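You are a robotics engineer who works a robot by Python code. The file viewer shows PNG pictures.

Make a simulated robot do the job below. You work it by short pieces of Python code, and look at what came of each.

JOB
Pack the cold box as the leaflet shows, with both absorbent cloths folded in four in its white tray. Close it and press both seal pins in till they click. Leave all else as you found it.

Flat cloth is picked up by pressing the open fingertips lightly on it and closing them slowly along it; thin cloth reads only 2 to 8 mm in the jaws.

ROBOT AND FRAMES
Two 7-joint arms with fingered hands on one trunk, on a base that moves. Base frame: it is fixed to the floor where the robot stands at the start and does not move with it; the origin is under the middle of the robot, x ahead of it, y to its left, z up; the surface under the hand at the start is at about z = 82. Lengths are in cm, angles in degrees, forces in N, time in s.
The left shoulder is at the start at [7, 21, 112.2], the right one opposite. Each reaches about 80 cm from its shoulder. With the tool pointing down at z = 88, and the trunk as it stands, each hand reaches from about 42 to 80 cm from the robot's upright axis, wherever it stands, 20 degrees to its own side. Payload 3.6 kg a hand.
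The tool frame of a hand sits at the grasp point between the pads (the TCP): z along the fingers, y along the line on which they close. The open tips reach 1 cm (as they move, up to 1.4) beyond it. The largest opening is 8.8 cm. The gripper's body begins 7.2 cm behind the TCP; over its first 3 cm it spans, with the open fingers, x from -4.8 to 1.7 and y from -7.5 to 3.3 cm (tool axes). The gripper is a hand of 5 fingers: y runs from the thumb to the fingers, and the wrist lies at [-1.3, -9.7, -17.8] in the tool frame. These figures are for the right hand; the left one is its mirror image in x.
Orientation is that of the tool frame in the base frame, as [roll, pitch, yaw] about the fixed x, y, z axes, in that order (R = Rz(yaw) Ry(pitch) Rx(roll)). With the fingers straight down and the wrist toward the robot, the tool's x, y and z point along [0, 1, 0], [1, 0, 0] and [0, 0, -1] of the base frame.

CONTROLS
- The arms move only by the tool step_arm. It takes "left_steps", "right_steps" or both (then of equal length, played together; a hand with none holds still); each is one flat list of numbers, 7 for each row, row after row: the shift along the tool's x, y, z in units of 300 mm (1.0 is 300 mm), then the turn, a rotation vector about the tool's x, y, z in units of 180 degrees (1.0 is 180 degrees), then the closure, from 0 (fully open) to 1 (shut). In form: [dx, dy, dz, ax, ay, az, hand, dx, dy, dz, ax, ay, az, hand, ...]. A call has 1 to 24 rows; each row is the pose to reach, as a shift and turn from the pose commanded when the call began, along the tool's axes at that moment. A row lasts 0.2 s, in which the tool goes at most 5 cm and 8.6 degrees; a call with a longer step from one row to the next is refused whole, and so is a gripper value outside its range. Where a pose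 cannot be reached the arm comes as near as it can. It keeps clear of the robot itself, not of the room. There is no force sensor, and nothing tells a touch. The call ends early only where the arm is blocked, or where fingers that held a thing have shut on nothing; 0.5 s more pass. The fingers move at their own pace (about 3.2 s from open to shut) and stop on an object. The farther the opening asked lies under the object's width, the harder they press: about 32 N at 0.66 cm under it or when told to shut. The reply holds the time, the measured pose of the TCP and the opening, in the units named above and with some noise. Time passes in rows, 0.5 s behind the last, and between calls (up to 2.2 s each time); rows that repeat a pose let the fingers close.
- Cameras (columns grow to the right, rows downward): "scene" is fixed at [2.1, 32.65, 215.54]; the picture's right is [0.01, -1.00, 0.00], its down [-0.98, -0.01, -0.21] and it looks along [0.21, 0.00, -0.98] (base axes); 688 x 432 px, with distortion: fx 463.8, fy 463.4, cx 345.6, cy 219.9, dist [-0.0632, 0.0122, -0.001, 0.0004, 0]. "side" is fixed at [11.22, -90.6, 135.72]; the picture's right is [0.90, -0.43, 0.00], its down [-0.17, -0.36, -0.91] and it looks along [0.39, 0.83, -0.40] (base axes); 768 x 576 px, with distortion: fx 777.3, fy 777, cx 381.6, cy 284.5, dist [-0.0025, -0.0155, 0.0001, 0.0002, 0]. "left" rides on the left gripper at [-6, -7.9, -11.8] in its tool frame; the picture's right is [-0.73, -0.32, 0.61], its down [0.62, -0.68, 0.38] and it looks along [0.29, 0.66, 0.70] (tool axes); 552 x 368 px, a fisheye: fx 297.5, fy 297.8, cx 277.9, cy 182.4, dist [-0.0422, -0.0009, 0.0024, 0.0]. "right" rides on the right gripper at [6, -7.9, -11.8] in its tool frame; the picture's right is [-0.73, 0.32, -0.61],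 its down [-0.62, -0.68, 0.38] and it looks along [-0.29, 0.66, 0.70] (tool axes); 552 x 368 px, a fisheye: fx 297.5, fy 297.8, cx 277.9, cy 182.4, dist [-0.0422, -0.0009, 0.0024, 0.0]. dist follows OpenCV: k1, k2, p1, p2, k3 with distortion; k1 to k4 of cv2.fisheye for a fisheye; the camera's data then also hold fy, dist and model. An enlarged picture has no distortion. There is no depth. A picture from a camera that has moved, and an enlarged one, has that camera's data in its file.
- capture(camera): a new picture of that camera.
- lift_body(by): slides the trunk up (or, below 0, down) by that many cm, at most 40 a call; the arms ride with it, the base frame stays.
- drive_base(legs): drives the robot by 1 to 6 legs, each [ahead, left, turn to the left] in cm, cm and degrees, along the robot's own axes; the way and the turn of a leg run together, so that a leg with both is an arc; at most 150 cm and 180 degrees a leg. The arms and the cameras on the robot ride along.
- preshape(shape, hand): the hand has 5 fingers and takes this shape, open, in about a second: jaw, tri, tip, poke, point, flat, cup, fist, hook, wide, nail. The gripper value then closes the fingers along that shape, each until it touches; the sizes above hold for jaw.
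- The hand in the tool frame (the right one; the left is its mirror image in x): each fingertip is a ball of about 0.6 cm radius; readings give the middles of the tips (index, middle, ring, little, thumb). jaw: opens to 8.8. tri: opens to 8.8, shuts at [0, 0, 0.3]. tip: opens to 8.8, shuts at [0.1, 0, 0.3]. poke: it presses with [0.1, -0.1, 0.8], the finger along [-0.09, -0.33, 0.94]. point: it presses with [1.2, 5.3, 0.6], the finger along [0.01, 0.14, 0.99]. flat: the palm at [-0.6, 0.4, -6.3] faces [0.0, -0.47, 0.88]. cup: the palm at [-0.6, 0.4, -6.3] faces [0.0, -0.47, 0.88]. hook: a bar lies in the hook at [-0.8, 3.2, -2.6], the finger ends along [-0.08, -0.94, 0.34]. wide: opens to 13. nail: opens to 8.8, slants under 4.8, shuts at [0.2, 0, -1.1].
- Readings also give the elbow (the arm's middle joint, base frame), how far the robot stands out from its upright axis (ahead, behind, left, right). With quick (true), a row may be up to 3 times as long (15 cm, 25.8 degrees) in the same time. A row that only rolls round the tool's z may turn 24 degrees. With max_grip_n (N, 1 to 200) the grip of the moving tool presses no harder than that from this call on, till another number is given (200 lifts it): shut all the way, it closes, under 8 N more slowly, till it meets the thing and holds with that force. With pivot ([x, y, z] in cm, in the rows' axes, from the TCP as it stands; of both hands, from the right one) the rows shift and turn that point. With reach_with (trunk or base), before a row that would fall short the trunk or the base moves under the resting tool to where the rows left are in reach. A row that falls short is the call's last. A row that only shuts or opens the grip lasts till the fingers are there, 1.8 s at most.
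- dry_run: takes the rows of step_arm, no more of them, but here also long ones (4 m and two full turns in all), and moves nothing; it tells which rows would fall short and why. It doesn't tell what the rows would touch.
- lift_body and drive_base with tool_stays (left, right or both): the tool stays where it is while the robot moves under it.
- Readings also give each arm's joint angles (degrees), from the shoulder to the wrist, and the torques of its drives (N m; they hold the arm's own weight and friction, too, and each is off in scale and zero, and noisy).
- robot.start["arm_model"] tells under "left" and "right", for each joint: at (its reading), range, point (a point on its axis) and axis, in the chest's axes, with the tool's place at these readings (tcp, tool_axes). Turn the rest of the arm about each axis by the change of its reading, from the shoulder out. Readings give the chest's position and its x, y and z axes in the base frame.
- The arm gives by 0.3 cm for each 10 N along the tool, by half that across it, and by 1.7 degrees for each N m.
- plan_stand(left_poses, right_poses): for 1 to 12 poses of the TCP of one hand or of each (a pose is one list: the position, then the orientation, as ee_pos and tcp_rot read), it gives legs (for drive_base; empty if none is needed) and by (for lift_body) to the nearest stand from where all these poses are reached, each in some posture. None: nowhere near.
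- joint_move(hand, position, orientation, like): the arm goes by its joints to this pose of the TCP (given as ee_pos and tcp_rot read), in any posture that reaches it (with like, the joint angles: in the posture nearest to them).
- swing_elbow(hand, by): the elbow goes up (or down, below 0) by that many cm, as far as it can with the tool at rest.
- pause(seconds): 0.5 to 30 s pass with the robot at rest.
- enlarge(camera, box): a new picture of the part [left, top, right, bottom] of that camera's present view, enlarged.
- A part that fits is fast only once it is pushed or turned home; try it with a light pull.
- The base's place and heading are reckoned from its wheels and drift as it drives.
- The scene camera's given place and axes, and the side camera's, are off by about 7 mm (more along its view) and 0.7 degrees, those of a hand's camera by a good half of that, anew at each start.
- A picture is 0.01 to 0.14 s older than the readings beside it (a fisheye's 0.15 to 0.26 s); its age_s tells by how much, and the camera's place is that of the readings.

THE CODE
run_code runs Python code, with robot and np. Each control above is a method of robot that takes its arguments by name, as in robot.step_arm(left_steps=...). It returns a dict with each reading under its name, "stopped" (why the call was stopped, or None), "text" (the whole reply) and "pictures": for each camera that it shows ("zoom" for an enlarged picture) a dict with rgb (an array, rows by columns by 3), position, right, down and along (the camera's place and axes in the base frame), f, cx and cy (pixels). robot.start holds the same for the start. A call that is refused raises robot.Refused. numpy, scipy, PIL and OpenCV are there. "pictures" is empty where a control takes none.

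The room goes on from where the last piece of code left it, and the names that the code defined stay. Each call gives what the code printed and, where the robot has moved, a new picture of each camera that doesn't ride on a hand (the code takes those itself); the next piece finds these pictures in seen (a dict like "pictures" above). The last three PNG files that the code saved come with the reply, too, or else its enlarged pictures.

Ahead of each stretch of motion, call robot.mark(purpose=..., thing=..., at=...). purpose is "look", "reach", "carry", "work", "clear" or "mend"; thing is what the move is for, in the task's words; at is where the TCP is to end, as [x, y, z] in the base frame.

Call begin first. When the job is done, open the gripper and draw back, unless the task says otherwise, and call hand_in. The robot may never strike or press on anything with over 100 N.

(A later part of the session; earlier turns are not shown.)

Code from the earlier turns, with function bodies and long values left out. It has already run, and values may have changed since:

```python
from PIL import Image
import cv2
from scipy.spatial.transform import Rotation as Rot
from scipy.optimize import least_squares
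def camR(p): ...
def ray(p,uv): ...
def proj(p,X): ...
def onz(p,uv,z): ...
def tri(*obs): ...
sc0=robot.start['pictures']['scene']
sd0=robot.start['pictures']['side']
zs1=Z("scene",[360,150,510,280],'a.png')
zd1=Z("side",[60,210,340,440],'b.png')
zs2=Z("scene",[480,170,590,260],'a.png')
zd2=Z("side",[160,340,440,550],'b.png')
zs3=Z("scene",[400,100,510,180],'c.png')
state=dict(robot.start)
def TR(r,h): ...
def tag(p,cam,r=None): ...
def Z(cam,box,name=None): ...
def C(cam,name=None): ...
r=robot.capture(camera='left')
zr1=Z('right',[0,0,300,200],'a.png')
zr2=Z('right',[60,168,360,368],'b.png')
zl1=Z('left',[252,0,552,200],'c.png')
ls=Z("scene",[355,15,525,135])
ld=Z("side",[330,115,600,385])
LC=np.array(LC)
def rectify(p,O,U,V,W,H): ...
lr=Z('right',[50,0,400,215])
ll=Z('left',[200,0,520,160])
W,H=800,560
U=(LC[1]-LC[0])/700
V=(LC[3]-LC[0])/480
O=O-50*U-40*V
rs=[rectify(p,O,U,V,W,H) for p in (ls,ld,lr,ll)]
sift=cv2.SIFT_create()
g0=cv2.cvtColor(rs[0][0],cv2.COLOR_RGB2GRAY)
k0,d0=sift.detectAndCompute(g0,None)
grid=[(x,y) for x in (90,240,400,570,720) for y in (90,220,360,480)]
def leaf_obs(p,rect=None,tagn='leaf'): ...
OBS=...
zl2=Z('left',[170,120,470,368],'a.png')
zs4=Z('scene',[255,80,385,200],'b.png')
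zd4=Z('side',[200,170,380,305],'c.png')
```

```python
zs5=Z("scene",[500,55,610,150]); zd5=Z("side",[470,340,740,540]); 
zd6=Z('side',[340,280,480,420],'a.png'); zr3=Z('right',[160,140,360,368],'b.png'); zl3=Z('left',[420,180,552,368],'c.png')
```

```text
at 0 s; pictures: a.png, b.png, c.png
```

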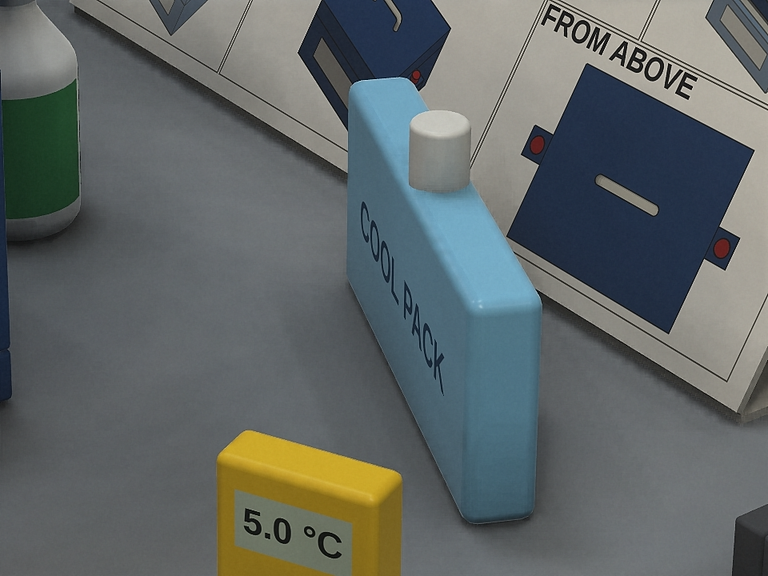

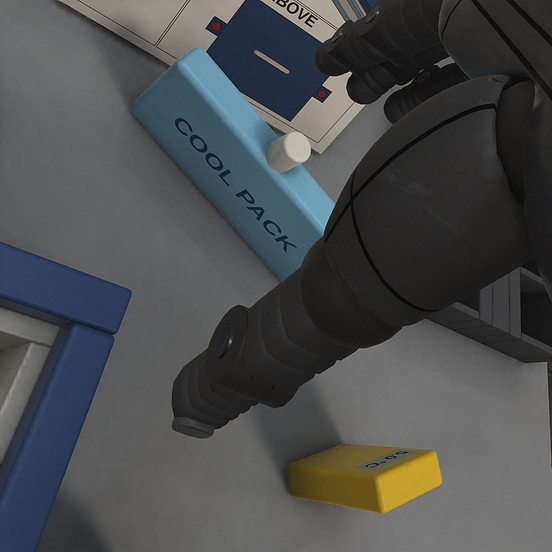

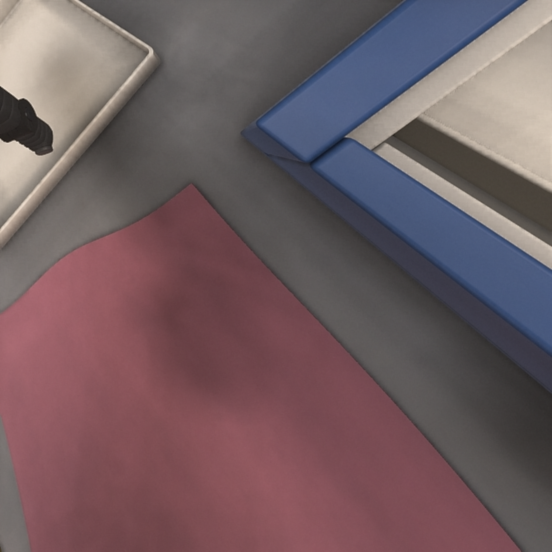

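```python
def add(name,*l,s=1.5):
    for p,uv in l: OBS.append((name,p,np.array(uv,float),s))
add('box_holeL',(zs1,(133,243.5)),(zd1,(236,62.5)))
add('box_holeR',(zs1,(542,175)),(zd1,(487,253)),(zr2,(250,514)),(zs2,(147,157.5)))
add('box_FL',(zs1,(130,101)),(zd1,(425,35)),(zl3,(254,123)),(zs4,(525,362)),(zd4,(73,229)),s=2.5)
add('box_FR',(zd1,(675,185)),(zr3,(130,291)),(zr2,(309,230)),(zd4,(495,488)),s=2.5)
add('box_NL',(zs1,(183,383)),(zd1,(62,110)),s=6)
add('box_NR',(zs1,(552,320)),(zd1,(237,305)),(zs2,(162,364)),s=3)
add('cap_G2',(zs2,(225,156)),(zd2,(299,58.5)),(zr2,(335,483)))
add('cap_G1',(zs3,(195,268)),(zd4,(506.5,436)),(zr2,(168.5,68)),(zl1,(364,344)),(zr1,(350,504)))
add('cap_V1',(zs2,(276,303)),(zd2,(108,131)))
add('cap_V2',(zs2,(462,313)),(zd2,(168.5,273)))
add('cap_V3',(zs2,(490.5,166.5)),(zd2,(420.5,248)))
add('pin_L',(zs4,(192.5,84)),(zd4,(496,178)))
add('pin_R',(zs4,(245.5,58)),(zd4,(577,196.5)))
add('tray_FL',(zs4,(145,178)),(zd4,(303,186)),(zl2,(50,297)),s=2.5)
add('tray_FR',(zs4,(444,101)),(zl2,(210,90)),(zr1,(270,337)),s=2.5)
add('tray_NR',(zl2,(403,215)),(zr1,(121,430)),(zl3,(151,51)),s=2.5)
add('tray_NL',(zl2,(136,533)),(zs4,(201,393)),s=2.5)
add('packcap',(zd6,(440,122)),(zr3,(294,147)))
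add('lidholeR',(zs4,(99,268)),(zl2,(58,393)))
add('tab_pinkFR',(zs1,(63,163)),(zl3,(192,183)),(zl2,(465,418)))
add('rack_a',(zs5,(207,111)),(zd5,(358,68)),s=3)
add('rack_b',(zs5,(452,72)),(zd5,(712,243)),s=3)
add('rack_c',(zs5,(523,308)),(zd5,(421,410)),s=3)
add('rack_d',(zs5,(268,349)),(zd5,(73,192)),s=3)
CORR={c:np.zeros(6) for c in('scene','side','left','right')}
def fix(p,corr=None,off=None):
    corr=CORR if corr is None else corr
    c=corr[p['cam']]; q=dict(p); R=camR(p); pos=np.array(p['position'],float)
    dR=Rot.from_rotvec(np.radians(c[3:])).as_matrix()
    pos=pos+R@c[:3]; R=R@dR
    if off is not None and p['cam'] in('left','right'):
        pos=odo2w(pos,off); R=Rz(off[2])@R
    q['position']=pos; q['right'],q['down'],q['along']=R.T
    return q
def Rz(a): return Rot.from_euler('z',a,degrees=True).as_matrix()
def odo2w(X,off): return (np.array(X,float)-[40,10,0])@Rz(off[2]).T+[40+off[0],10+off[1],0]
for p,c in((ls,'scene'),(zs1,'scene'),(zd1,'side'),(zs2,'scene'),(zd2,'side'),(zs3,'scene'),(sc0,'scene'),(sd0,'side')): p['cam']=c
def BA(OBS,groups=('box_','cap_','pin_','tray_','rack_'),extra=None):
    names=sorted({o[0] for o in OBS}); names=[n for n in names if sum(o[0]==n for o in OBS)>1]
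    obs=[o for o in OBS if o[0] in names]; cams=list(CORR)
    X0=np.array([tri(*[(fix(o[1]),o[2]) for o in obs if o[0]==n])[0] for n in names])
    pics={id(o[1]):o[1] for o in obs}; idx={k:[i for i,o in enumerate(obs) if id(o[1])==k] for k in pics}
    ni=np.array([names.index(o[0]) for o in obs]); uv=np.array([o[2] for o in obs]); sg=np.array([o[3] for o in obs])
    def f(x,ret=False):
        corr={c:x[6*i:6*i+6] for i,c in enumerate(cams)}; X=x[24:].reshape(-1,3); e=np.zeros((len(obs),2))
        for k,p in pics.items(): e[idx[k]]=np.atleast_2d(proj(fix(p,corr),X[ni[idx[k]]]))-uv[idx[k]]
        if ret: return e
        res=[(e/sg[:,None]).ravel()]
        for c in cams:
            s=1 if c in('scene','side') else .55
            res.append(corr[c]/(s*np.array([.4,.4,.7,.45,.45,.45])))
        for g in groups:
            z=X[[i for i,n in enumerate(names) if n.startswith(g)],2]
            if len(z)>1: res.append((z-z.mean())/0.08)
        if extra: res.append(extra(corr,dict(zip(names,X))))
        return np.concatenate(res)
    s=least_squares(f,np.r_[np.concatenate([CORR[c] for c in cams]),X0.ravel()],loss='soft_l1',f_scale=2)
    e=f(s.x,True)
    for i,c in enumerate(cams): CORR[c]=s.x[6*i:6*i+6]; print(c,CORR[c])
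    for o,ee in zip(obs,e):
        if np.hypot(*ee)>2.2*o[3]: print('bad',o[0],o[1]['cam'],ee)
    return dict(zip(names,s.x[24:].reshape(-1,3)))
P=BA(OBS)
for n in P:
    if not n.startswith('leaf'): print(n,P[n])
```

```text
scene [-0.11  0.2   0.   -0.32  0.23 -0.13]
side [ 0.01 -0.22  0.08  0.52  0.05 -0.08]
left [ 0.12  0.12 -0.04 -0.22  0.05 -0.14]
right [ 0.13 -0.11  0.26 -0.24  0.11  0.21]
box_FL [38.18 26.11 96.07]
box_FR [43.63 -3.18 96.04]
box_NL [15.81 21.75 96.07]
box_NR [20.76 -7.45 96.06]
box_holeL [26.36 25.72 96.09]
box_holeR [32.52 -7.21 96.11]
cap_G1 [48.86  9.7  91.96]
cap_G2 [ 33.77 -13.17  91.95]
cap_V1 [ 25.07 -15.57  91.94]
cap_V2 [ 24.69 -26.22  91.94]
cap_V3 [ 33.38 -28.6   91.93]
lidholeR [49.81 61.31 82.78]
packcap [56.71 -8.46 91.96]
pin_L [65.22 53.61 86.26]
pin_R [67.66 49.25 86.27]
rack_a [ 74.95 -22.26  86.48]
rack_b [ 78.3  -39.67  86.48]
rack_c [ 60.6  -42.91  86.47]
rack_d [ 57.39 -25.37  86.45]
tab_pinkFR [36.65 31.3  81.93]
tray_FL [56.73 57.24 85.92]
tray_FR [64.   32.46 85.89]
tray_NL [38.15 51.77 85.9 ]
tray_NR [45.62 27.01 85.89]
at 0 s; pictures: none, as the robot has not moved
```

```python
BC=(P['box_holeL']+P['box_holeR'])/2; d=P['box_holeL']-P['box_holeR']; BY=np.degrees(np.arctan2(-d[0],d[1])); print(BC,BY,np.linalg.norm(d))
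BC0=np.r_[BC[:2],0]
def tob(X): return (np.array(X,float)-BC0)@Rz(BY)
def frb(x): return np.array(x,float)@Rz(BY).T+BC0
for k in('box_FL','box_FR','box_NL','box_NR'): print(k,tob(P[k]))
def T(*o): 
    X,e=tri(*[(fix(p),uv) for p,uv in o]); return X,e
def rect_view(p,c,yaw,z,half=(15,20),s=25,name=None,off=None,grid=True):
    # top view on plane z; up = frame x, left = frame y
    W_,H_=int(2*half[1]*s),int(2*half[0]*s); R=Rz(yaw)
    O_=np.r_[c[:2],z]+R@[half[0],half[1],0]
    im,_=rectify(fix(p,off=off),O_,R@[0,-1/s,0],R@[-1/s,0,0],W_,H_)
    im=np.ascontiguousarray(im)
    if grid:
        for v in range(-int(half[1]),int(half[1])+1):
            x=int(round((half[1]-v)*s)); cv2.line(im,(x,0),(x,12 if v%5 else 22),(255,255,0),1)
            if v%5==0: cv2.putText(im,str(v),(x+2,34),0,0.45,(255,255,0),1)
        for u in range(-int(half[0]),int(half[0])+1):
            y=int(round((half[0]-u)*s)); cv2.line(im,(0,y),(12 if u%5 else 22,y),(255,255,0),1)
            if u%5==0: cv2.putText(im,str(u),(24,y+4),0,0.45,(255,255,0),1)
    if name: Image.fromarray(im).save(name)
    return im
for nm,o in {'divL far top':((zs1,(190,142)),(zd1,(438,172)),(zd4,(92,463))),'liner inner FL':((zs1,(162,130)),(zd1,(411,73)),(zd4,(44,293))),
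 'divR far top':((zs1,(410,107)),(zr2,(176,256))),'liner inner FR':((zs1,(460,80)),(zr2,(248,262))),'floor FR':((zs1,(432,117)),(zr2,(217,271)))}.items():
    X,e=T(*o); print(nm,tob(X),e)
rect_view(zs1,BC,BY,94.5,name='a.png');rect_view(zs1,BC,BY,89,name='b.png');rect_view(zs1,BC,BY,83.5,name='c.png')
```

```text
[29.44  9.26 96.1 ] 10.595569532826712 33.504492318753904
box_FL [11.69 14.96 96.07]
box_FR [ 11.66 -14.83  96.04]
box_NL [-11.1   14.79  96.07]
box_NR [-11.6  -14.82  96.06]
divL far top [ 9.31  9.63 89.04] [0.03 0.01 0.03]
liner inner FL [ 9.29 12.52 94.73] [0.07 0.07 0.05]
divR far top [ 9.09 -9.48 89.47] [0.04 0.04]
liner inner FR [  9.31 -12.59  94.55] [0.04 0.04]
floor FR [  9.46 -13.02  83.27] [0.11 0.11]
at 0 s; pictures: a.png, b.png, c.png
```

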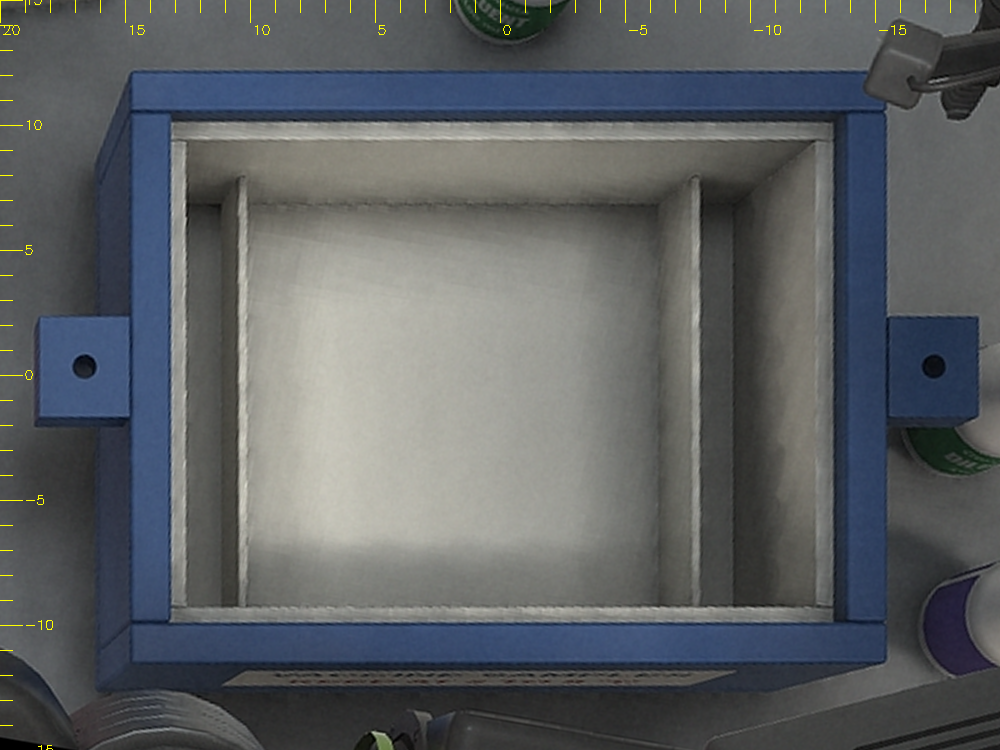

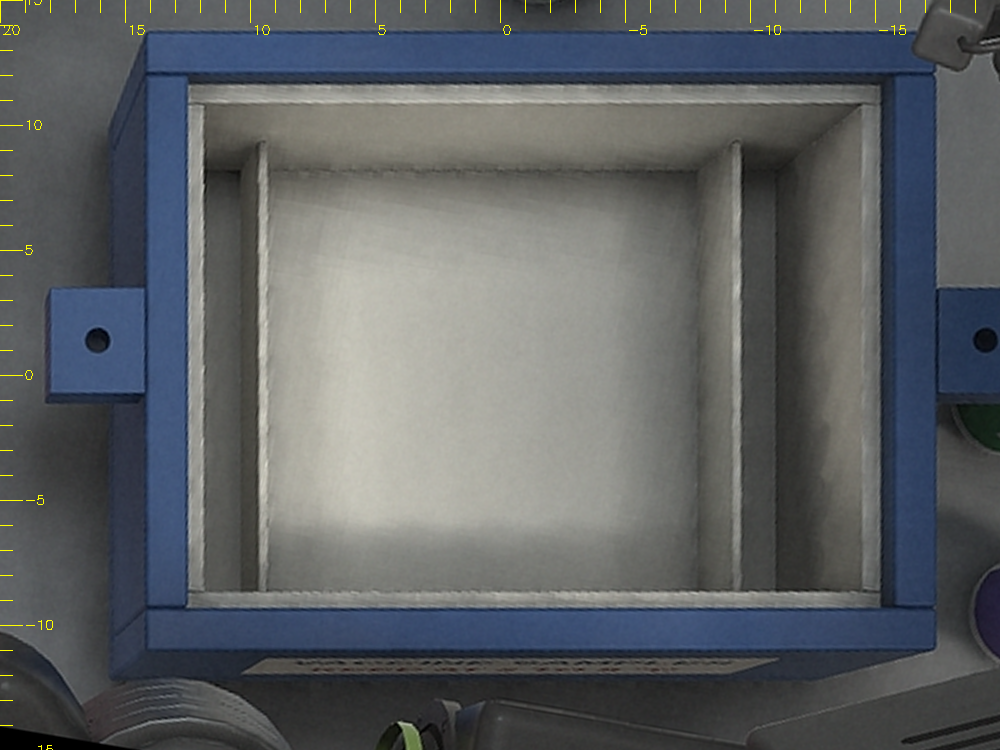

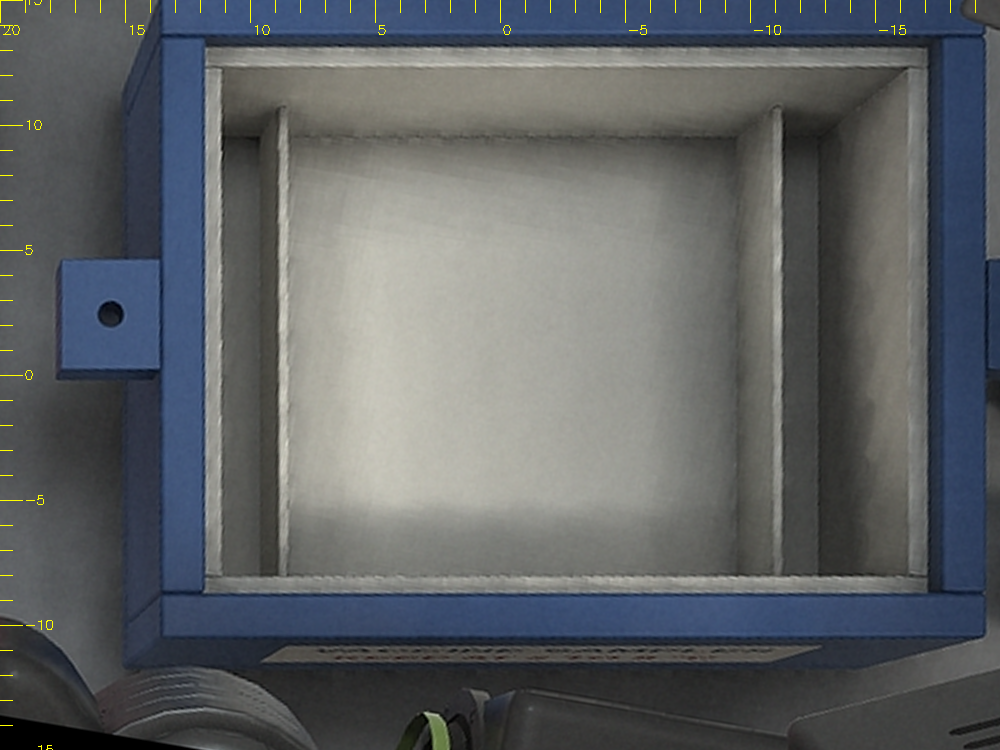

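```python
rk=np.array([P['rack_'+k] for k in 'abcd']); RC=rk.mean(0); d=(rk[0]+rk[1]-rk[2]-rk[3])/2; RY=np.degrees(np.arctan2(d[1],d[0])); print(RC,RY,np.linalg.norm(d))
rect_view(zs5,RC,RY,86.48,half=(11,11),s=40,name='a.png')
zs7=Z('scene',[110,90,270,215]); 
zd7=Z('side',[120,140,300,275],'c.png')
rect_view(zs7,[50,78],4,87,half=(22,22),s=20,name='b.png')
```

```text
[ 67.81 -32.55  86.47] 10.203782378385082 17.91542699160822
at 0 s; pictures: a.png, c.png, b.png
```

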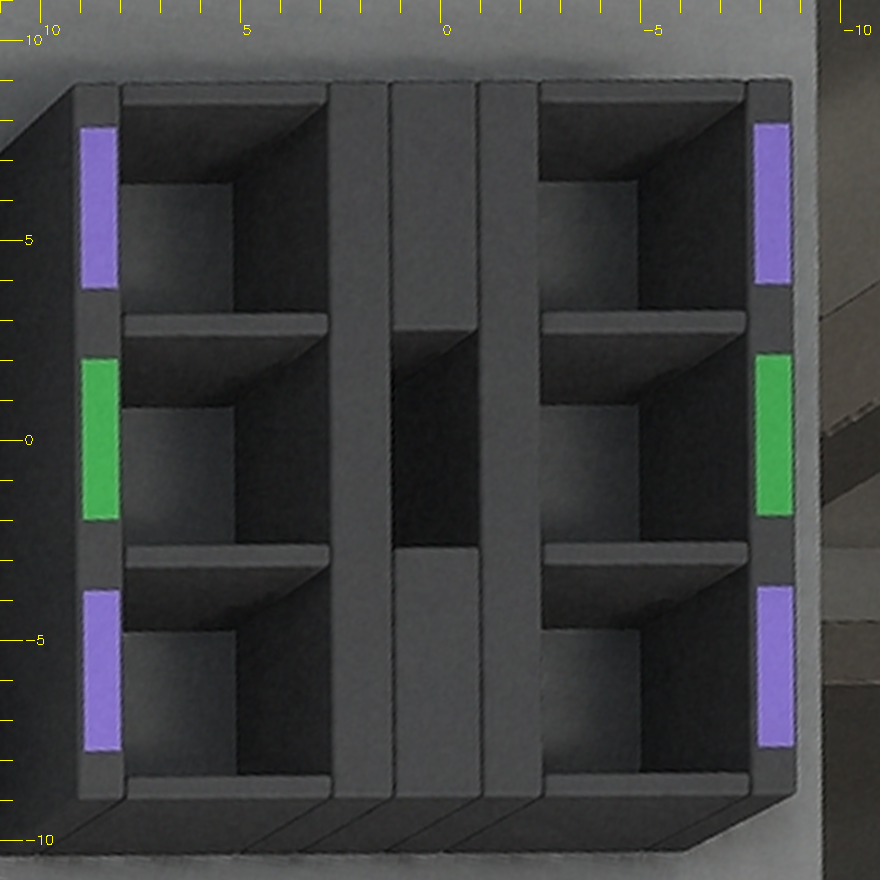

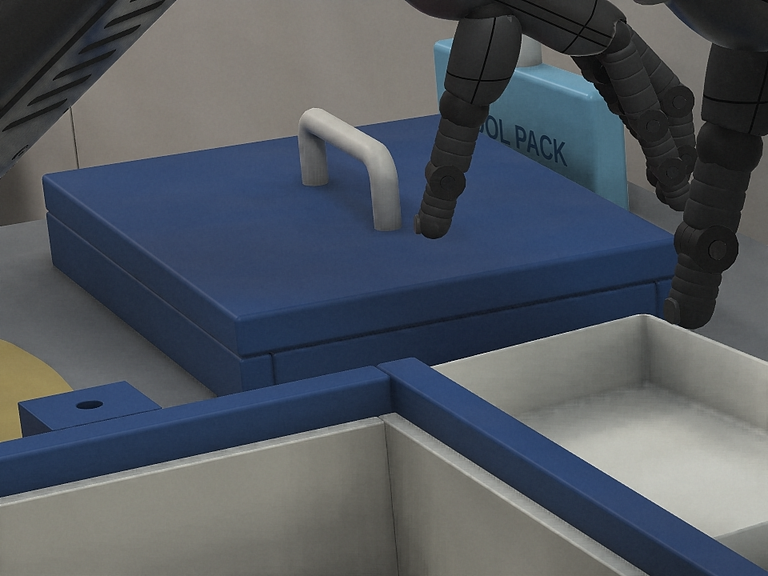

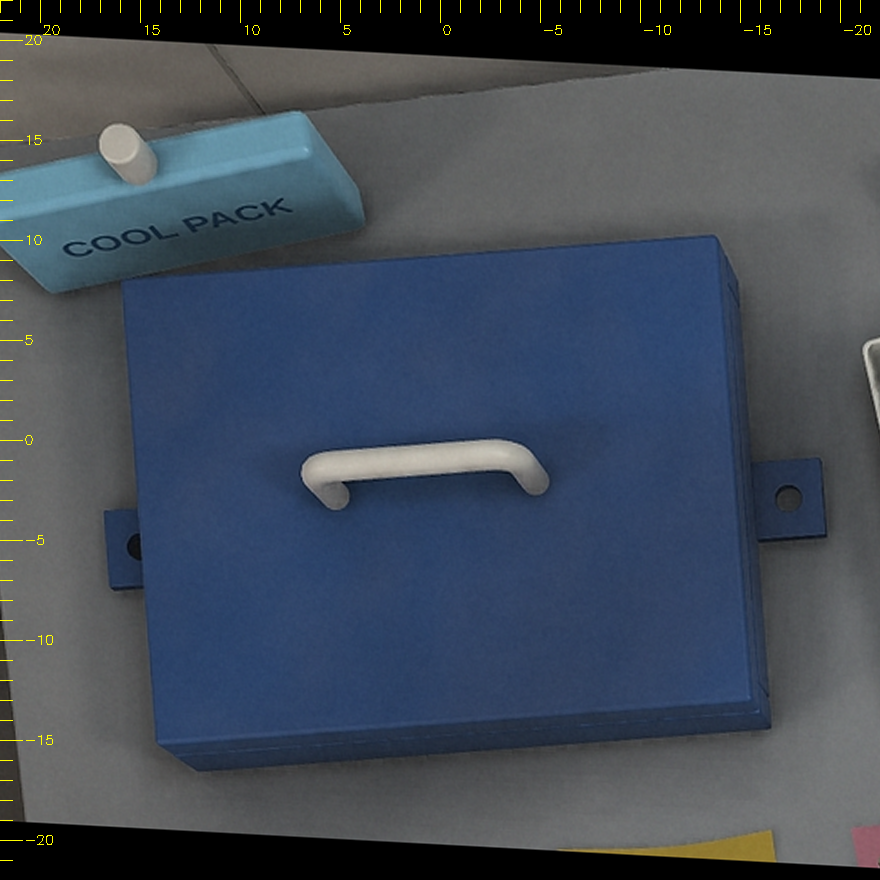

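```python
zs8=Z('scene',[120,190,380,335],'a.png')
rect_view(zs8,[22,58],10.5,82,half=(22,44),s=14,name='b.png')
def S(p,uv,z): return onz(fix(p),uv,z)
# lid
for nm,uv in {'lid NL':(43,176),'lid NR':(237,320)}.items(): print(nm,S(zd7,uv,87))
def inv_rect(px,c,yaw,z,half,s): return np.r_[c[:2],z]+Rz(yaw)@[half[0]-px[1]/s,half[1]-px[0]/s,0]
lidc=np.array([inv_rect(q,[50,78],4,87,(22,22),20) for q in[(122,281),(717,235),(752,701),(156,745)]]); print(lidc,lidc.mean(0))
print('lid NR tri',T((zd7,(237,320)),(zs7,proj(fix(zs7),lidc[2]))))
hb=inv_rect((420,460),[50,78],4,87,(22,22),20); print('handle',T((zd7,(345,133)),(zs7,proj(fix(zs7),hb))))
pc2=inv_rect((120,143),[50,78],4,87,(22,22),20); print('pack2 cap',S(zs7,proj(fix(zs7),pc2),92))
for q in[(55,294),(366,225)]: print('pack2 bottom',S(zs7,proj(fix(zs7),inv_rect(q,[50,78],4,87,(22,22),20)),82))
print('pack1 bottom',S(zd6,[(347,282),(465,522),(535,516)],82))
print('pack1 top',T((zd6,(350,85)),(zr3,(181,60))),T((zd6,(408,78)),(zr3,(200,46))))
print('pack1 top',S(zd6,[(348,82),(408,76),(474,310),(543,300)],90))
print('logger bottom',S(zd2,[(576,313),(680,346),(694,330)],82))
print('logger top',T((zd2,(575,141)),(zr3,(435,449))),T((zd2,(699,151)),(zr3,(386,513))),T((zd2,(593,121)),(zr3,(443,484))))
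for nm in('cap_V3','cap_V2'):
    print(nm,np.linalg.norm(P[nm]-fix(zd2)['position']), (P[nm]-fix(zd2)['position'])@fix(zd2)['along']/zd2['f'])
Z('scene',[115,235,175,275],'c.png')
```

```text
lid NL [33.94 90.96 87.  ]
lid NR [38.16 61.54 87.  ]
[[56.82 94.42 87.  ]
 [61.19 64.9  87.  ]
 [38.07 61.53 87.  ]
 [33.8  91.1  87.  ]] [47.47 77.99 87.  ]
lid NR tri (array([38.11, 61.53, 86.99]), array([0.04, 0.04]))
handle (array([47.44, 77.45, 91.1 ]), array([0.01, 0.01]))
pack2 cap [61.29 92.58 92.  ]
pack2 bottom [ 58.04 100.24  82.  ]
pack2 bottom [62.74 84.37 82.  ]
pack1 bottom [[ 57.65  -0.27  82.  ]
 [ 53.79 -16.05  82.  ]
 [ 55.94 -16.68  82.  ]]
pack1 top (array([57.77, -0.32, 89.86]), array([0.16, 0.16])) (array([59.69, -0.78, 89.84]), array([0.01, 0.01]))
pack1 top [[ 57.46  -0.52  90.  ]
 [ 59.58  -0.96  90.  ]
 [ 53.4  -16.88  90.  ]
 [ 55.59 -17.22  90.  ]]
logger bottom [[ 42.59 -22.02  82.  ]
 [ 45.53 -25.96  82.  ]
 [ 46.56 -25.24  82.  ]]
logger top (array([ 44.16, -22.84,  91.73]), array([2.06, 2.06])) (array([ 44.86, -24.49,  89.69]), array([2.13, 2.13])) (array([ 43.67, -23.57,  92.54]), array([1.03, 1.03]))
cap_V3 79.03287595972404 0.0363615243999597
cap_V2 78.97718932525208 0.03566786816564168
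at 0 s; pictures: a.png, b.png, c.png
```

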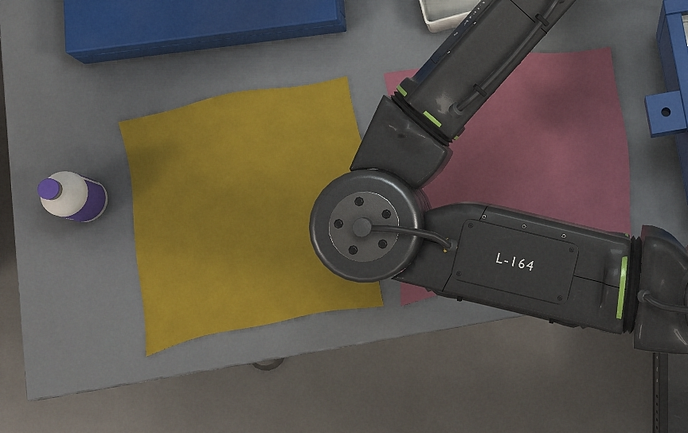

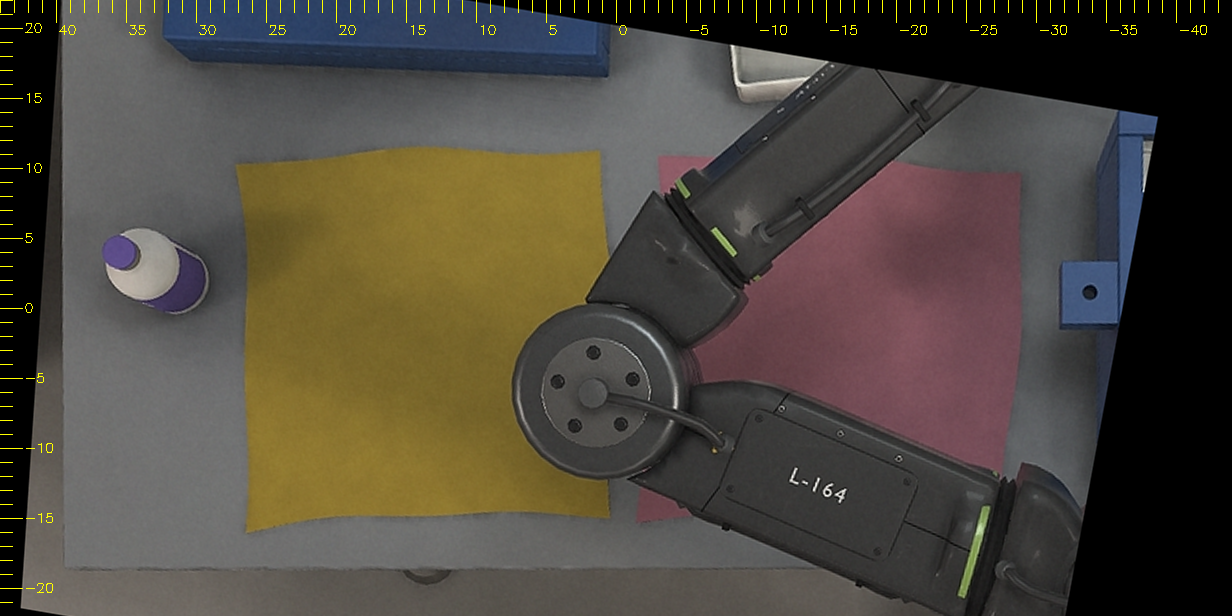

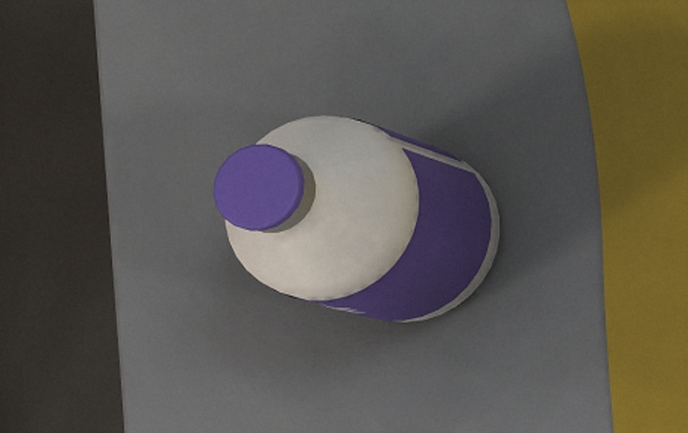

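```python
AM=robot.start['arm_model']
def rod(a,t):
    K=np.array([[0,-a[2],a[1]],[a[2],0,-a[0]],[-a[1],a[0],0]]); return np.eye(3)+np.sin(t)*K+(1-np.cos(t))*K@K
MOD={}
for h in AM:
    m=AM[h]; ax=np.array(m['axis']); ax/=np.linalg.norm(ax,axis=1)[:,None]
    MOD[h]=(np.array(m['at']),np.array(m['point']),ax,np.array(m['tcp']),np.array(m['tool_axes']).T,np.array(m['range']))
def fk(h,q):
    at,pt,ax,tcp,Rt,rg=MOD[h]; R=np.eye(3);t=np.zeros(3);J=[];A=[]
    for i in range(7):
        J.append(R@pt[i]+t);A.append(R@ax[i]); Ri=rod(ax[i],np.radians(q[i]-at[i])); t=t+R@(pt[i]-Ri@pt[i]); R=R@Ri
    return R@tcp+t,R@Rt,np.array(J),np.array(A)
def ik(h,p,R,q0,base=(0,0,0,112.15),it=80,center=0.03):
    Rb=Rz(base[2]); pb=np.array([base[0],base[1],base[3]])+Rb@[0.45,0,0]
    p=Rb.T@(np.array(p,float)-pb); R=Rb.T@R; q=np.array(q0,float); rg=MOD[h][5]; mid=rg.mean(1); hw=(rg[:,1]-rg[:,0])/2
    for k in range(it):
        x,Rx,J,A=fk(h,q); e=np.r_[p-x,20*Rot.from_matrix(R@Rx.T).as_rotvec()]
        Jm=np.vstack([np.cross(A,x-J).T,20*A.T]); Ji=Jm.T@np.linalg.inv(Jm@Jm.T+4*np.eye(6))
        g=-((q-mid)/hw)**7/hw*100*(center if k<it-10 else 0)*10
        dq=Ji@e+(np.eye(7)-np.linalg.pinv(Jm)@Jm)@np.clip(g,-.1,.1); n=np.abs(dq).max()
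        if n>.3: dq*=.3/n
        q=np.clip(q+np.degrees(dq),rg[:,0]+1,rg[:,1]-1)
    x,Rx,J,A=fk(h,q); e=np.r_[p-x,20*Rot.from_matrix(R@Rx.T).as_rotvec()]
    return q,np.linalg.norm(e),np.minimum(q-rg[:,0],rg[:,1]-q).min(),J@Rb.T+pb
def down(yaw,pitch=0,roll=0):
    # yaw: heading of tool y (thumb->fingers); pitch>0: fingers swing forward (wrist lower); roll about heading
    R0=np.array([[0,1,0],[1,0,0],[0,0,-1.]]).T
    return Rz(yaw)@Rot.from_euler('y',-pitch,degrees=True).as_matrix()@Rot.from_euler('x',roll,degrees=True).as_matrix()@R0
Q0={h:np.array(robot.start[h+'_joint angles']) for h in('left','right')}
def chk(h,p,R,base,lab=''):
    q,e,m,J=ik(h,p,R,Q0[h],base); print(f'{lab:14s}{h:6s} err {e:5.2f} margin {m:5.1f} q',np.round(q),'elbow',np.round(J[3])); return e,m
for bz in(112,125,138):
  b=(0,0,0,bz); print(b)
  chk('right',[56.7,-8.5,91.2],down(-103+180),b,'pack1 a');chk('right',[56.7,-8.5,91.2],down(-103),b,'pack1 b')
  chk('right',frb([0,11.1,93]),down(10.6),b,'slotL');chk('right',frb([0,11.1,106]),down(10.6),b,'slotL up')
  chk('left',frb([0,-11.1,93]),down(10.6),b,'slotR');chk('left',frb([0,-11.1,106]),down(10.6),b,'slotR up')
  chk('right',[67.8,-32.5,85],down(100.6),b,'rack +');chk('right',[67.8,-32.5,85],down(-79.4),b,'rack -')
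  chk('right',frb([0,0,86.5]),down(10.6),b,'rack in');chk('right',frb([0,0,101]),down(10.6),b,'rack up')
```

```text
(0, 0, 0, 112)
pack1 a       right  err  0.00 margin  25.1 q [ 87.  37. -91.  83. 110. -56. -38.] elbow [ 34. -37. 111.]
pack1 b       right  err  7.36 margin   1.0 q [ 114.  -12. -146.   58.  131.  -80.  146.] elbow [ 35. -13. 122.]
slotL         right  err  3.96 margin   1.0 q [ 128.  -22. -104.  109.   82.  -71.  129.] elbow [ 29.  -7. 128.]
slotL up      right  err  0.00 margin   5.2 q [150. -18. -96. 104. 106. -67. 110.] elbow [ 22.  -9. 136.]
slotR         left   err  0.00 margin   6.8 q [ 138.   -6. -118.  137.   81.  -66.  150.] elbow [ 28.  15. 134.]
slotR up      left   err  0.00 margin  11.4 q [ 153.    9. -107.  132.  106.  -70.  124.] elbow [ 22.  23. 139.]
rack +        right  err  6.46 margin   1.0 q [  82.   21.  -91.    7.  127.  -80. -116.] elbow [ 37. -30. 108.]
rack -        right  err  0.28 margin   1.0 q [  89.   19. -115.   39.   72.  -80.  105.] elbow [ 37. -29. 110.]
rack in       right  err  0.00 margin   5.8 q [ 121.  -17. -119.  128.   62.  -69.  144.] elbow [ 32. -10. 126.]
rack up       right  err  0.00 margin  15.0 q [ 144.   -3. -104.  129.   91.  -63.  122.] elbow [ 26. -17. 136.]
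(0, 0, 0, 125)
pack1 a       right  err  0.00 margin  34.4 q [  85.   31. -113.   74.  -54.   37.  125.] elbow [ 35. -34. 121.]
pack1 b       right  err  3.94 margin   1.0 q [  93.  -12. -146.   46.  119.  -80.  150.] elbow [ 37. -13. 124.]
slotL         right  err  4.80 margin   1.0 q [  93.  -22. -117.  102.   55.  -80.  131.] elbow [ 35.  -7. 125.]
slotL up      right  err  3.96 margin   1.0 q [ 128.  -22. -104.  109.   82.  -71.  129.] elbow [ 29.  -7. 141.]
slotR         left   err  0.05 margin   1.0 q [ 107.  -12. -131.  130.   57.  -80.  161.] elbow [ 36.  12. 132.]
slotR up      left   err  0.00 margin   6.8 q [ 138.   -6. -118.  137.   81.  -66.  150.] elbow [ 28.  15. 147.]
rack +        right  err  7.87 margin   1.0 q [  70.   18.  -86.    3.  125.  -80. -124.] elbow [ 35. -28. 115.]
rack -        right  err  1.32 margin   3.7 q [ 69.   5. -98.   6.  57. -65.  97.] elbow [ 36. -21. 114.]
rack in       right  err  0.60 margin   1.0 q [  88.  -16. -132.  116.   39.  -80.  140.] elbow [ 36. -11. 122.]
rack up       right  err  0.00 margin   6.1 q [ 126.  -17. -118.  129.   65.  -67.  143.] elbow [ 31. -10. 141.]
(0, 0, 0, 138)
pack1 a       right  err  0.00 margin  43.1 q [  65.   21. -104.   50.  -52.   37.  106.] elbow [ 34. -29. 125.]
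pack1 b       right  err  3.88 margin   1.0 q [  63.  -12. -110.   20.   69.  -80.  145.] elbow [ 33. -12. 124.]
slotL         right  err  2.56 margin   1.0 q [  58.  -22. -123.   85.   26.  -80.  118.] elbow [ 30.  -7. 122.]
slotL up      right  err  4.80 margin   1.0 q [  93.  -22. -117.  102.   55.  -80.  131.] elbow [ 35.  -7. 138.]
slotR         left   err  1.26 margin   1.0 q [  81.  -11. -142.  111.   39.  -80.  158.] elbow [ 36.  13. 131.]
slotR up      left   err  0.05 margin   1.0 q [ 107.  -12. -131.  130.   57.  -80.  161.] elbow [ 36.  12. 145.]
rack +        right  err 11.85 margin  23.2 q [  65.   26. -122.   25.  -18.   52.   52.] elbow [ 33. -32. 125.]
rack -        right  err  6.65 margin  18.2 q [  60.   12. -117.   20.   65.  -53.  116.] elbow [ 33. -25. 122.]
rack in       right  err  0.00 margin   2.8 q [ 18.   8. -87.  93. -18. -78.  80.] elbow [ 17. -23. 109.]
rack up       right  err  0.38 margin   1.0 q [  91.  -16. -131.  118.   41.  -80.  141.] elbow [ 36. -10. 137.]
at 0 s; pictures: none, as the robot has not moved
```

```python
za=Z('scene',[330,220,620,432],'a.png'); zb=Z('side',[0,30,260,576],'b.png'); zc=Z('scene',[0,150,260,432],'c.png')
```

```text
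at 0 s; pictures: a.png, b.png, c.png
```

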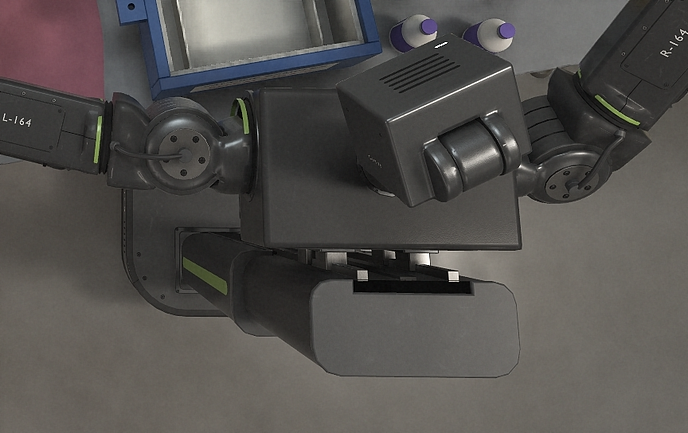

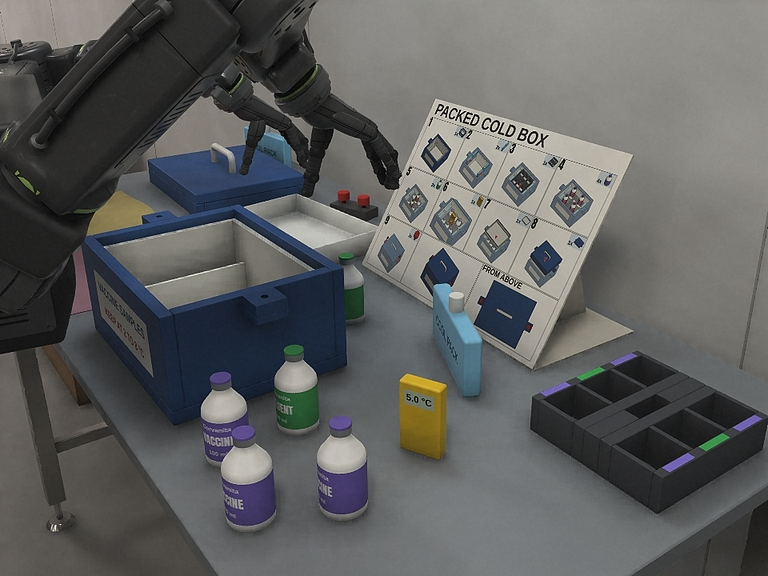

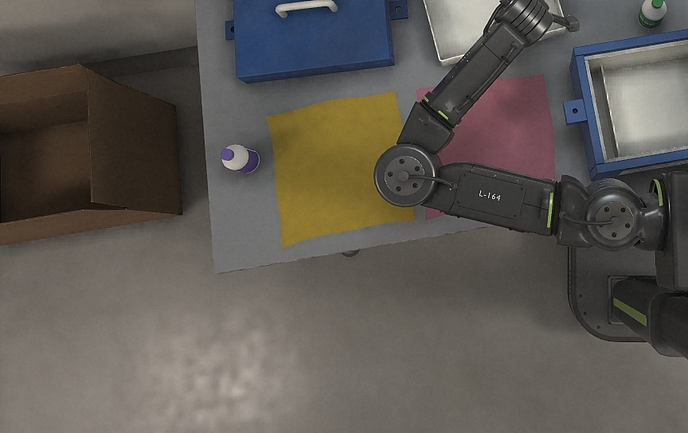

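```python
print('foot',T((zc,(351,251)),(zb,(60,521))),S(zc,(351,251),1), tob(S(zc,(351,251),1)))
print('base plate',S(za,[(122,200),(125,260),(175,317),(230,317)],20),S(za,[(122,200),(125,260),(175,317),(230,317)],30))
print('carton',tob(S(zc,[(181,213),(176,105)],0)),tob(S(zc,[(91,207),(88,68)],35)))
print('table',tob(S(sc0,[(130,330),(116,108),(570,41),(622,235)],82)))
def stand(u,v,th=0,z=112): 
    w=frb([u,v,0]); return (w[0],w[1],BY+th,z)
rng=np.random.default_rng(0)
def best(h,p,R,base,n=3):
    out=None
    seeds=[Q0[h],[90,40,-95,80,100,-55,0],[80,30,-110,75,-55,37,120],[60,30,-60,80,60,-40,60]][:n+1]
    for q0 in seeds:
        q,e,m,J=ik(h,p,R,q0,base,it=40)
        sc=(m if e<0.15 else -e)
        if out is None or sc>out[0]: out=(sc,q,J)
    return out
def Dn(a,*k): return down(BY+a,*k)
def table(h,p,R,us,vs,th=0,z=112,lab=''):
    print(lab,h,'th',th,'z',z,' v:',vs)
    for u in us: print(' u',u,np.array([best(h,p,R,stand(u,v,th,z),1)[0] for v in vs]).round(0))
us=[-25,-32,-40,-48,-56]; vs=[-30,-20,-10,0,10,20,30]
table('right',frb([0,11.1,93]),Dn(0),us,vs,lab='slotL')
table('left',frb([0,-11.1,93]),Dn(0),us,vs,lab='slotR')
table('right',[56.7,-8.5,91.2],Dn(65.6),us,vs,lab='pack1')
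table('right',[67.8,-32.5,85],Dn(-90),us,vs,lab='rack-')
table('right',[67.8,-32.5,85],Dn(90),us,vs,lab='rack+')
vs=[40,50,60,70,80]; us=[-10,-17,-25,-32]
table('left',[61.3,92.6,91.2],Dn(-84),us,vs,lab='pack2')
table('left',[61.3,92.6,91.2],Dn(-84),us,vs,th=-25,lab='pack2')
table('right',[61.3,92.6,91.2],Dn(96),us,vs,th=30,lab='pack2')
```

```text
foot (array([ 1.57, 89.05,  0.82]), array([0.82, 0.82])) [ 0.75 88.96  1.  ] [-13.54  83.61   1.  ]
base plate [[  0.62  23.04  20.  ]
 [-11.47  22.36  20.  ]
 [-22.52  12.11  20.  ]
 [-22.36   0.89  20.  ]] [[  0.68  23.54  30.  ]
 [-10.79  22.89  30.  ]
 [-21.28  13.17  30.  ]
 [-21.12   2.52  30.  ]]
carton [[  7.03 134.84   0.  ]
 [ 41.93 134.26   0.  ]] [[  7.73 140.61  35.  ]
 [ 45.85 140.06  35.  ]]
table [[-16.29  88.67  82.  ]
 [ 52.74  88.11  82.  ]
 [ 51.87 -60.15  82.  ]
 [-13.53 -57.95  82.  ]]
slotL right th 0 z 112  v: [-30, -20, -10, 0, 10, 20, 30]
 u -25 [-33. -19.  -8.  -0.  -3. -20. -38.]
 u -32 [-32. -17.  -4.   7.   4. -10. -15.]
 u -40 [-33. -15.  -1.  14.  15.   3.  -2.]
 u -48 [-37. -18.   1.  16.  18.  16.  15.]
 u -56 [-39. -25.  -2.  17.  19.  19.  20.]
slotR left th 0 z 112  v: [-30, -20, -10, 0, 10, 20, 30]
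 u -25 [-37. -20.  -4.  -0.  -8. -19. -32.]
 u -32 [-15. -10.   3.   7.  -4. -16. -31.]
 u -40 [ -2.   3.  15.  14.  -1. -15. -32.]
 u -48 [ 14.  15.  17.  16.   2. -17. -36.]
 u -56 [ 19.  18.  19.  17.  -1. -26. -39.]
pack1 right th 0 z 112  v: [-30, -20, -10, 0, 10, 20, 30]
 u -25 [40. 36. 33. 31. 23. 13. -1.]
 u -32 [36. 36. 33. 27. 20.  8. -6.]
 u -40 [27. 28. 25. 20. 10. -3. -5.]
 u -48 [ -4.  -2.  -1.  -2.  -4.  -6. -10.]
 u -56 [-10.  -8.  -7.  -8. -10. -12. -15.]
rack- right th 0 z 112  v: [-30, -20, -10, 0, 10, 20, 30]
 u -25 [ 1.  1. -0. -1.  6. -0. -6.]
 u -32 [ -1.  -1.  -1.   2.  -1.  -5. -10.]
 u -40 [ -4.  -2.  -2.  -4.  -6. -11. -16.]
 u -48 [ -8.  -8.  -8. -10. -13. -17. -22.]
 u -56 [-15. -14. -14. -16. -19. -23. -29.]
rack+ right th 0 z 112  v: [-30, -20, -10, 0, 10, 20, 30]
 u -25 [ 20.  12.  -1.  -8.  -8. -11. -17.]
 u -32 [  9.  -1.  -4.  -6. -10. -14. -20.]
 u -40 [ -4.  -5.  -7. -10. -14. -19. -24.]
 u -48 [-10. -11. -12. -16. -20. -25. -30.]
 u -56 [-16. -17. -19. -22. -25. -29. -34.]
pack2 left th 0 z 112  v: [40, 50, 60, 70, 80]
 u -10 [-0. 11. 18. 23. 25.]
 u -17 [-5. -1.  9. 15. 15.]
 u -25 [-7. -5. -4. -4. -5.]
 u -32 [-12. -10.  -9.  -9. -10.]
pack2 left th -25 z 112  v: [40, 50, 60, 70, 80]
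 u -10 [ 2. 12. 21. 27. 30.]
 u -17 [-3.  7. 16. 22. 25.]
 u -25 [-7. -4.  5. 13. 16.]
 u -32 [-7. -5. -3. -3. -3.]
pack2 right th 30 z 112  v: [40, 50, 60, 70, 80]
 u -10 [23. 29. 31. 29. 24.]
 u -17 [-3. 19. 23. 22. 18.]
 u -25 [-8. -4. -1.  9.  6.]
 u -32 [-13.  -9.  -6.  -4.  -3.]
at 0 s; pictures: none, as the robot has not moved
```

```python
from scipy.spatial.transform import Slerp
CMD={h:list(TR(robot.start,h))+[0.0] for h in('left','right')}
OFF=np.zeros(3)   # odometry frame -> world
def w2o(X,off=None):
    off=OFF if off is None else off
    return (np.array(X,float)-[40+off[0],10+off[1],0])@Rz(off[2])+[40,10,0]
def upd(r,sync=()):
    global state
    state={**state,**{k:v for k,v in r.items() if k!='pictures'}}
    if r.get('stopped'): print('STOPPED:',r['stopped'])
    for h in sync: CMD[h][0],CMD[h][1]=TR(state,h)
    return r
def cur(h):
    p,R=TR(state,h); return odo2w(p,OFF),Rz(OFF[2])@R
def cmdw(h): return odo2w(CMD[h][0],OFF),Rz(OFF[2])@CMD[h][1]
def rep(h):
    p,R=TR(state,h); dp=p-CMD[h][0]; dr=np.degrees(Rot.from_matrix(R@CMD[h][1].T).as_rotvec())
    print(h,'box',tob(odo2w(p,OFF)),'err',dp,dr,'w',state[h+'_width'],'q',np.round(state[h+'_joint angles']),'elb',tob(state[h+'_elbow']).round(0),'t',state['time_s'],'chestz',state['chest position'][2])
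def cl(w): return float(np.clip(1-w/8.8,0,1))
def path(h,wps,blend=True):
    """wps: (pos_world,R_world or None,closure or None,speed cm/row). returns rows [(p,R,c)] in the odometry frame"""
    p,R,c=CMD[h]; Ps=[p];Rs=[R];Cs=[c];Ts=[0.]
    for w in wps:
        p2=Ps[-1] if w[0] is None else w2o(w[0]); R2=Rs[-1] if w[1] is None else Rz(-OFF[2])@w[1]; c2=Cs[-1] if w[2] is None else w[2]
        v=w[3]; ang=np.degrees(np.linalg.norm(Rot.from_matrix(R2@Rs[-1].T).as_rotvec()))
        n=max(np.linalg.norm(p2-Ps[-1])/v,ang/7.8,w[4] if len(w)>4 else 0.3)
        Ps.append(p2);Rs.append(R2);Cs.append(c2);Ts.append(Ts[-1]+n)
    return Ps,Rs,Cs,np.array(Ts)
def sample(pa,N=None,smooth=True,Tq=None):
    Ps,Rs,Cs,Ts=pa
    if Tq is not None: Ts=Tq
    T_=Ts[-1]; w=1.0 if smooth and T_>2.5 else 0.0
    if N is None: N=int(np.ceil(T_+w-1e-6))
    sl=Slerp(Ts,Rot.from_matrix(np.array(Rs))); Ps=np.array(Ps); out=[]
    for k in range(1,N+1):
        t=k/N*(T_+w)-w/2
        ts=np.clip(t+np.linspace(-w/2,w/2,7),0,T_)
        p=np.array([np.interp(ts,Ts,Ps[:,i]).mean() for i in range(3)]); R=sl(ts).mean().as_matrix()
        seg=min(np.searchsorted(Ts,min(max(t,1e-6),T_)),len(Cs)-1)
        out.append((p,R,Cs[seg]))
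    return out
def enc(h,rows):
    p0,R0,_=CMD[h]; o=[]
    for p,R,c in rows: o+=list(R0.T@(p-p0)/30)+list(Rot.from_matrix(R0.T@R).as_rotvec()/np.pi)+[c]
    return [float(x) for x in o]
def play(rows,dry=False,**kw):
    N=max(len(v) for v in rows.values())
    for h in rows: rows[h]=rows[h]+[rows[h][-1]]*(N-len(rows[h]))
    if dry:
        k=int(np.ceil(N/24)); ix=sorted(set(list(range(k-1,N,k))+[N-1]))[-24:]
        r=robot.dry_run(**{h+'_steps':enc(h,[rows[h][i] for i in ix]) for h in rows}); print(N,'rows;',r['text']); return r
    for s in range(0,N,24):
        r=upd(robot.step_arm(**{h+'_steps':enc(h,rows[h][s:s+24]) for h in rows},**kw))
        for h in rows: CMD[h]=list(rows[h][s:s+24][-1])
        if r.get('stopped'):
            print(r['text'])
            for h in rows: CMD[h][0],CMD[h][1]=TR(state,h)
            break
    for h in rows: rep(h)
    return r
def mv(h,wps,dry=False,**kw): return play({h:sample(path(h,wps))},dry,**kw)
def mv2(L,R_,dry=False,sync=True,**kw):
    a,b=path('left',L),path('right',R_)
    if sync and len(L)==len(R_):
        Tq=np.r_[0,np.cumsum(np.maximum(np.diff(a[3]),np.diff(b[3])))]
        return play({'left':sample(a,Tq=Tq),'right':sample(b,Tq=Tq)},dry,**kw)
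    return play({'left':sample(a),'right':sample(b)},dry,**kw)
def grip(h,c,n=1,**kw):
    hs=[h] if isinstance(h,str) else h
    return play({k:[(CMD[k][0],CMD[k][1],c)]*n for k in hs},**kw)
def mark(purpose,thing,at): robot.mark(purpose=purpose,thing=thing,at=[float(x) for x in w2o(at)])
def shape(s,h):
    r=upd(robot.preshape(shape=s,hand=h)); CMD[h][2]=0.0; print(h,s,state[h+'_fingertips'],state[h+'_width']); return r
print('chest bottom', [S(zb,(66,340),z) for z in(92,96,100)])
mark('reach','cool pack',[56.7,-8.46,91.2])
r=shape('tri','right'); print(r['text'])
Z('side',[230,70,400,230],'a.png'); C('right','b.png');
```

```text
chest bottom [array([11.23, -0.19, 92.  ]), array([11.24, -8.42, 96.  ]), array([ 11.24, -16.64, 100.  ])]
right tri [[0.79, 4.94, 0.23], [-0.73, 4.96, 0.32], [-2.08, -0.67, -4.27], [-3.09, -0.81, -4.7], [-0.02, -5.1, 0.08]] 8.64
time_s: 0.9
left_ee_pos: [46.07, 33.35, 99.09]
left_tcp_rot: [-179.9, 0.1, 90.0]
left_width: 8.78
left_shape: jaw
left_fingertips: [[-0.54, 4.92, 0.18], [0.95, 4.98, 0.36], [2.28, 4.96, -0.07], [3.66, 4.86, -1.56], [0.03, -5.01, 0.09]]
left_joint angles: [104.4, 84.9, -95.2, 125.7, 71.4, -69.1, 44.3]
left_joint torques: [6.12, -2.3, 5.8, -0.2, -0.35, 0.33, -0.02]
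left_elbow: [12.5, 51.3, 113.3]
right_ee_pos: [44.57, -3.22, 106.6]
right_tcp_rot: [-180.0, 0.1, 89.8]
right_width: 8.64
right_shape: tri
right_fingertips: [[0.79, 4.94, 0.23], [-0.73, 4.96, 0.32], [-2.08, -0.67, -4.27], [-3.09, -0.81, -4.7], [-0.02, -5.1, 0.08]]
right_joint angles: [138.7, 24.8, -115.5, 121.2, 88.6, -67.1, 94.5]
right_joint torques: [9.77, 0.72, 5.07, -3.28, -0.41, -0.14, -0.04]
right_elbow: [27.1, -31.5, 133.1]
trunk travel left (down, up): [-65.7, 28.3]
robot x, y, heading: [-0.23, 0.2, 0.1]
stands out: [52.0, 27.0, 58.0, 38.0]
chest position: [0.24, 0.13, 112.15]
chest axes: [[1.0, 0.0, -0.0021], [0.0, 1.0, -0.0011], [0.0021, 0.0011, 1.0]]
at 1 s; pictures: scene, side, a.png, b.png
```

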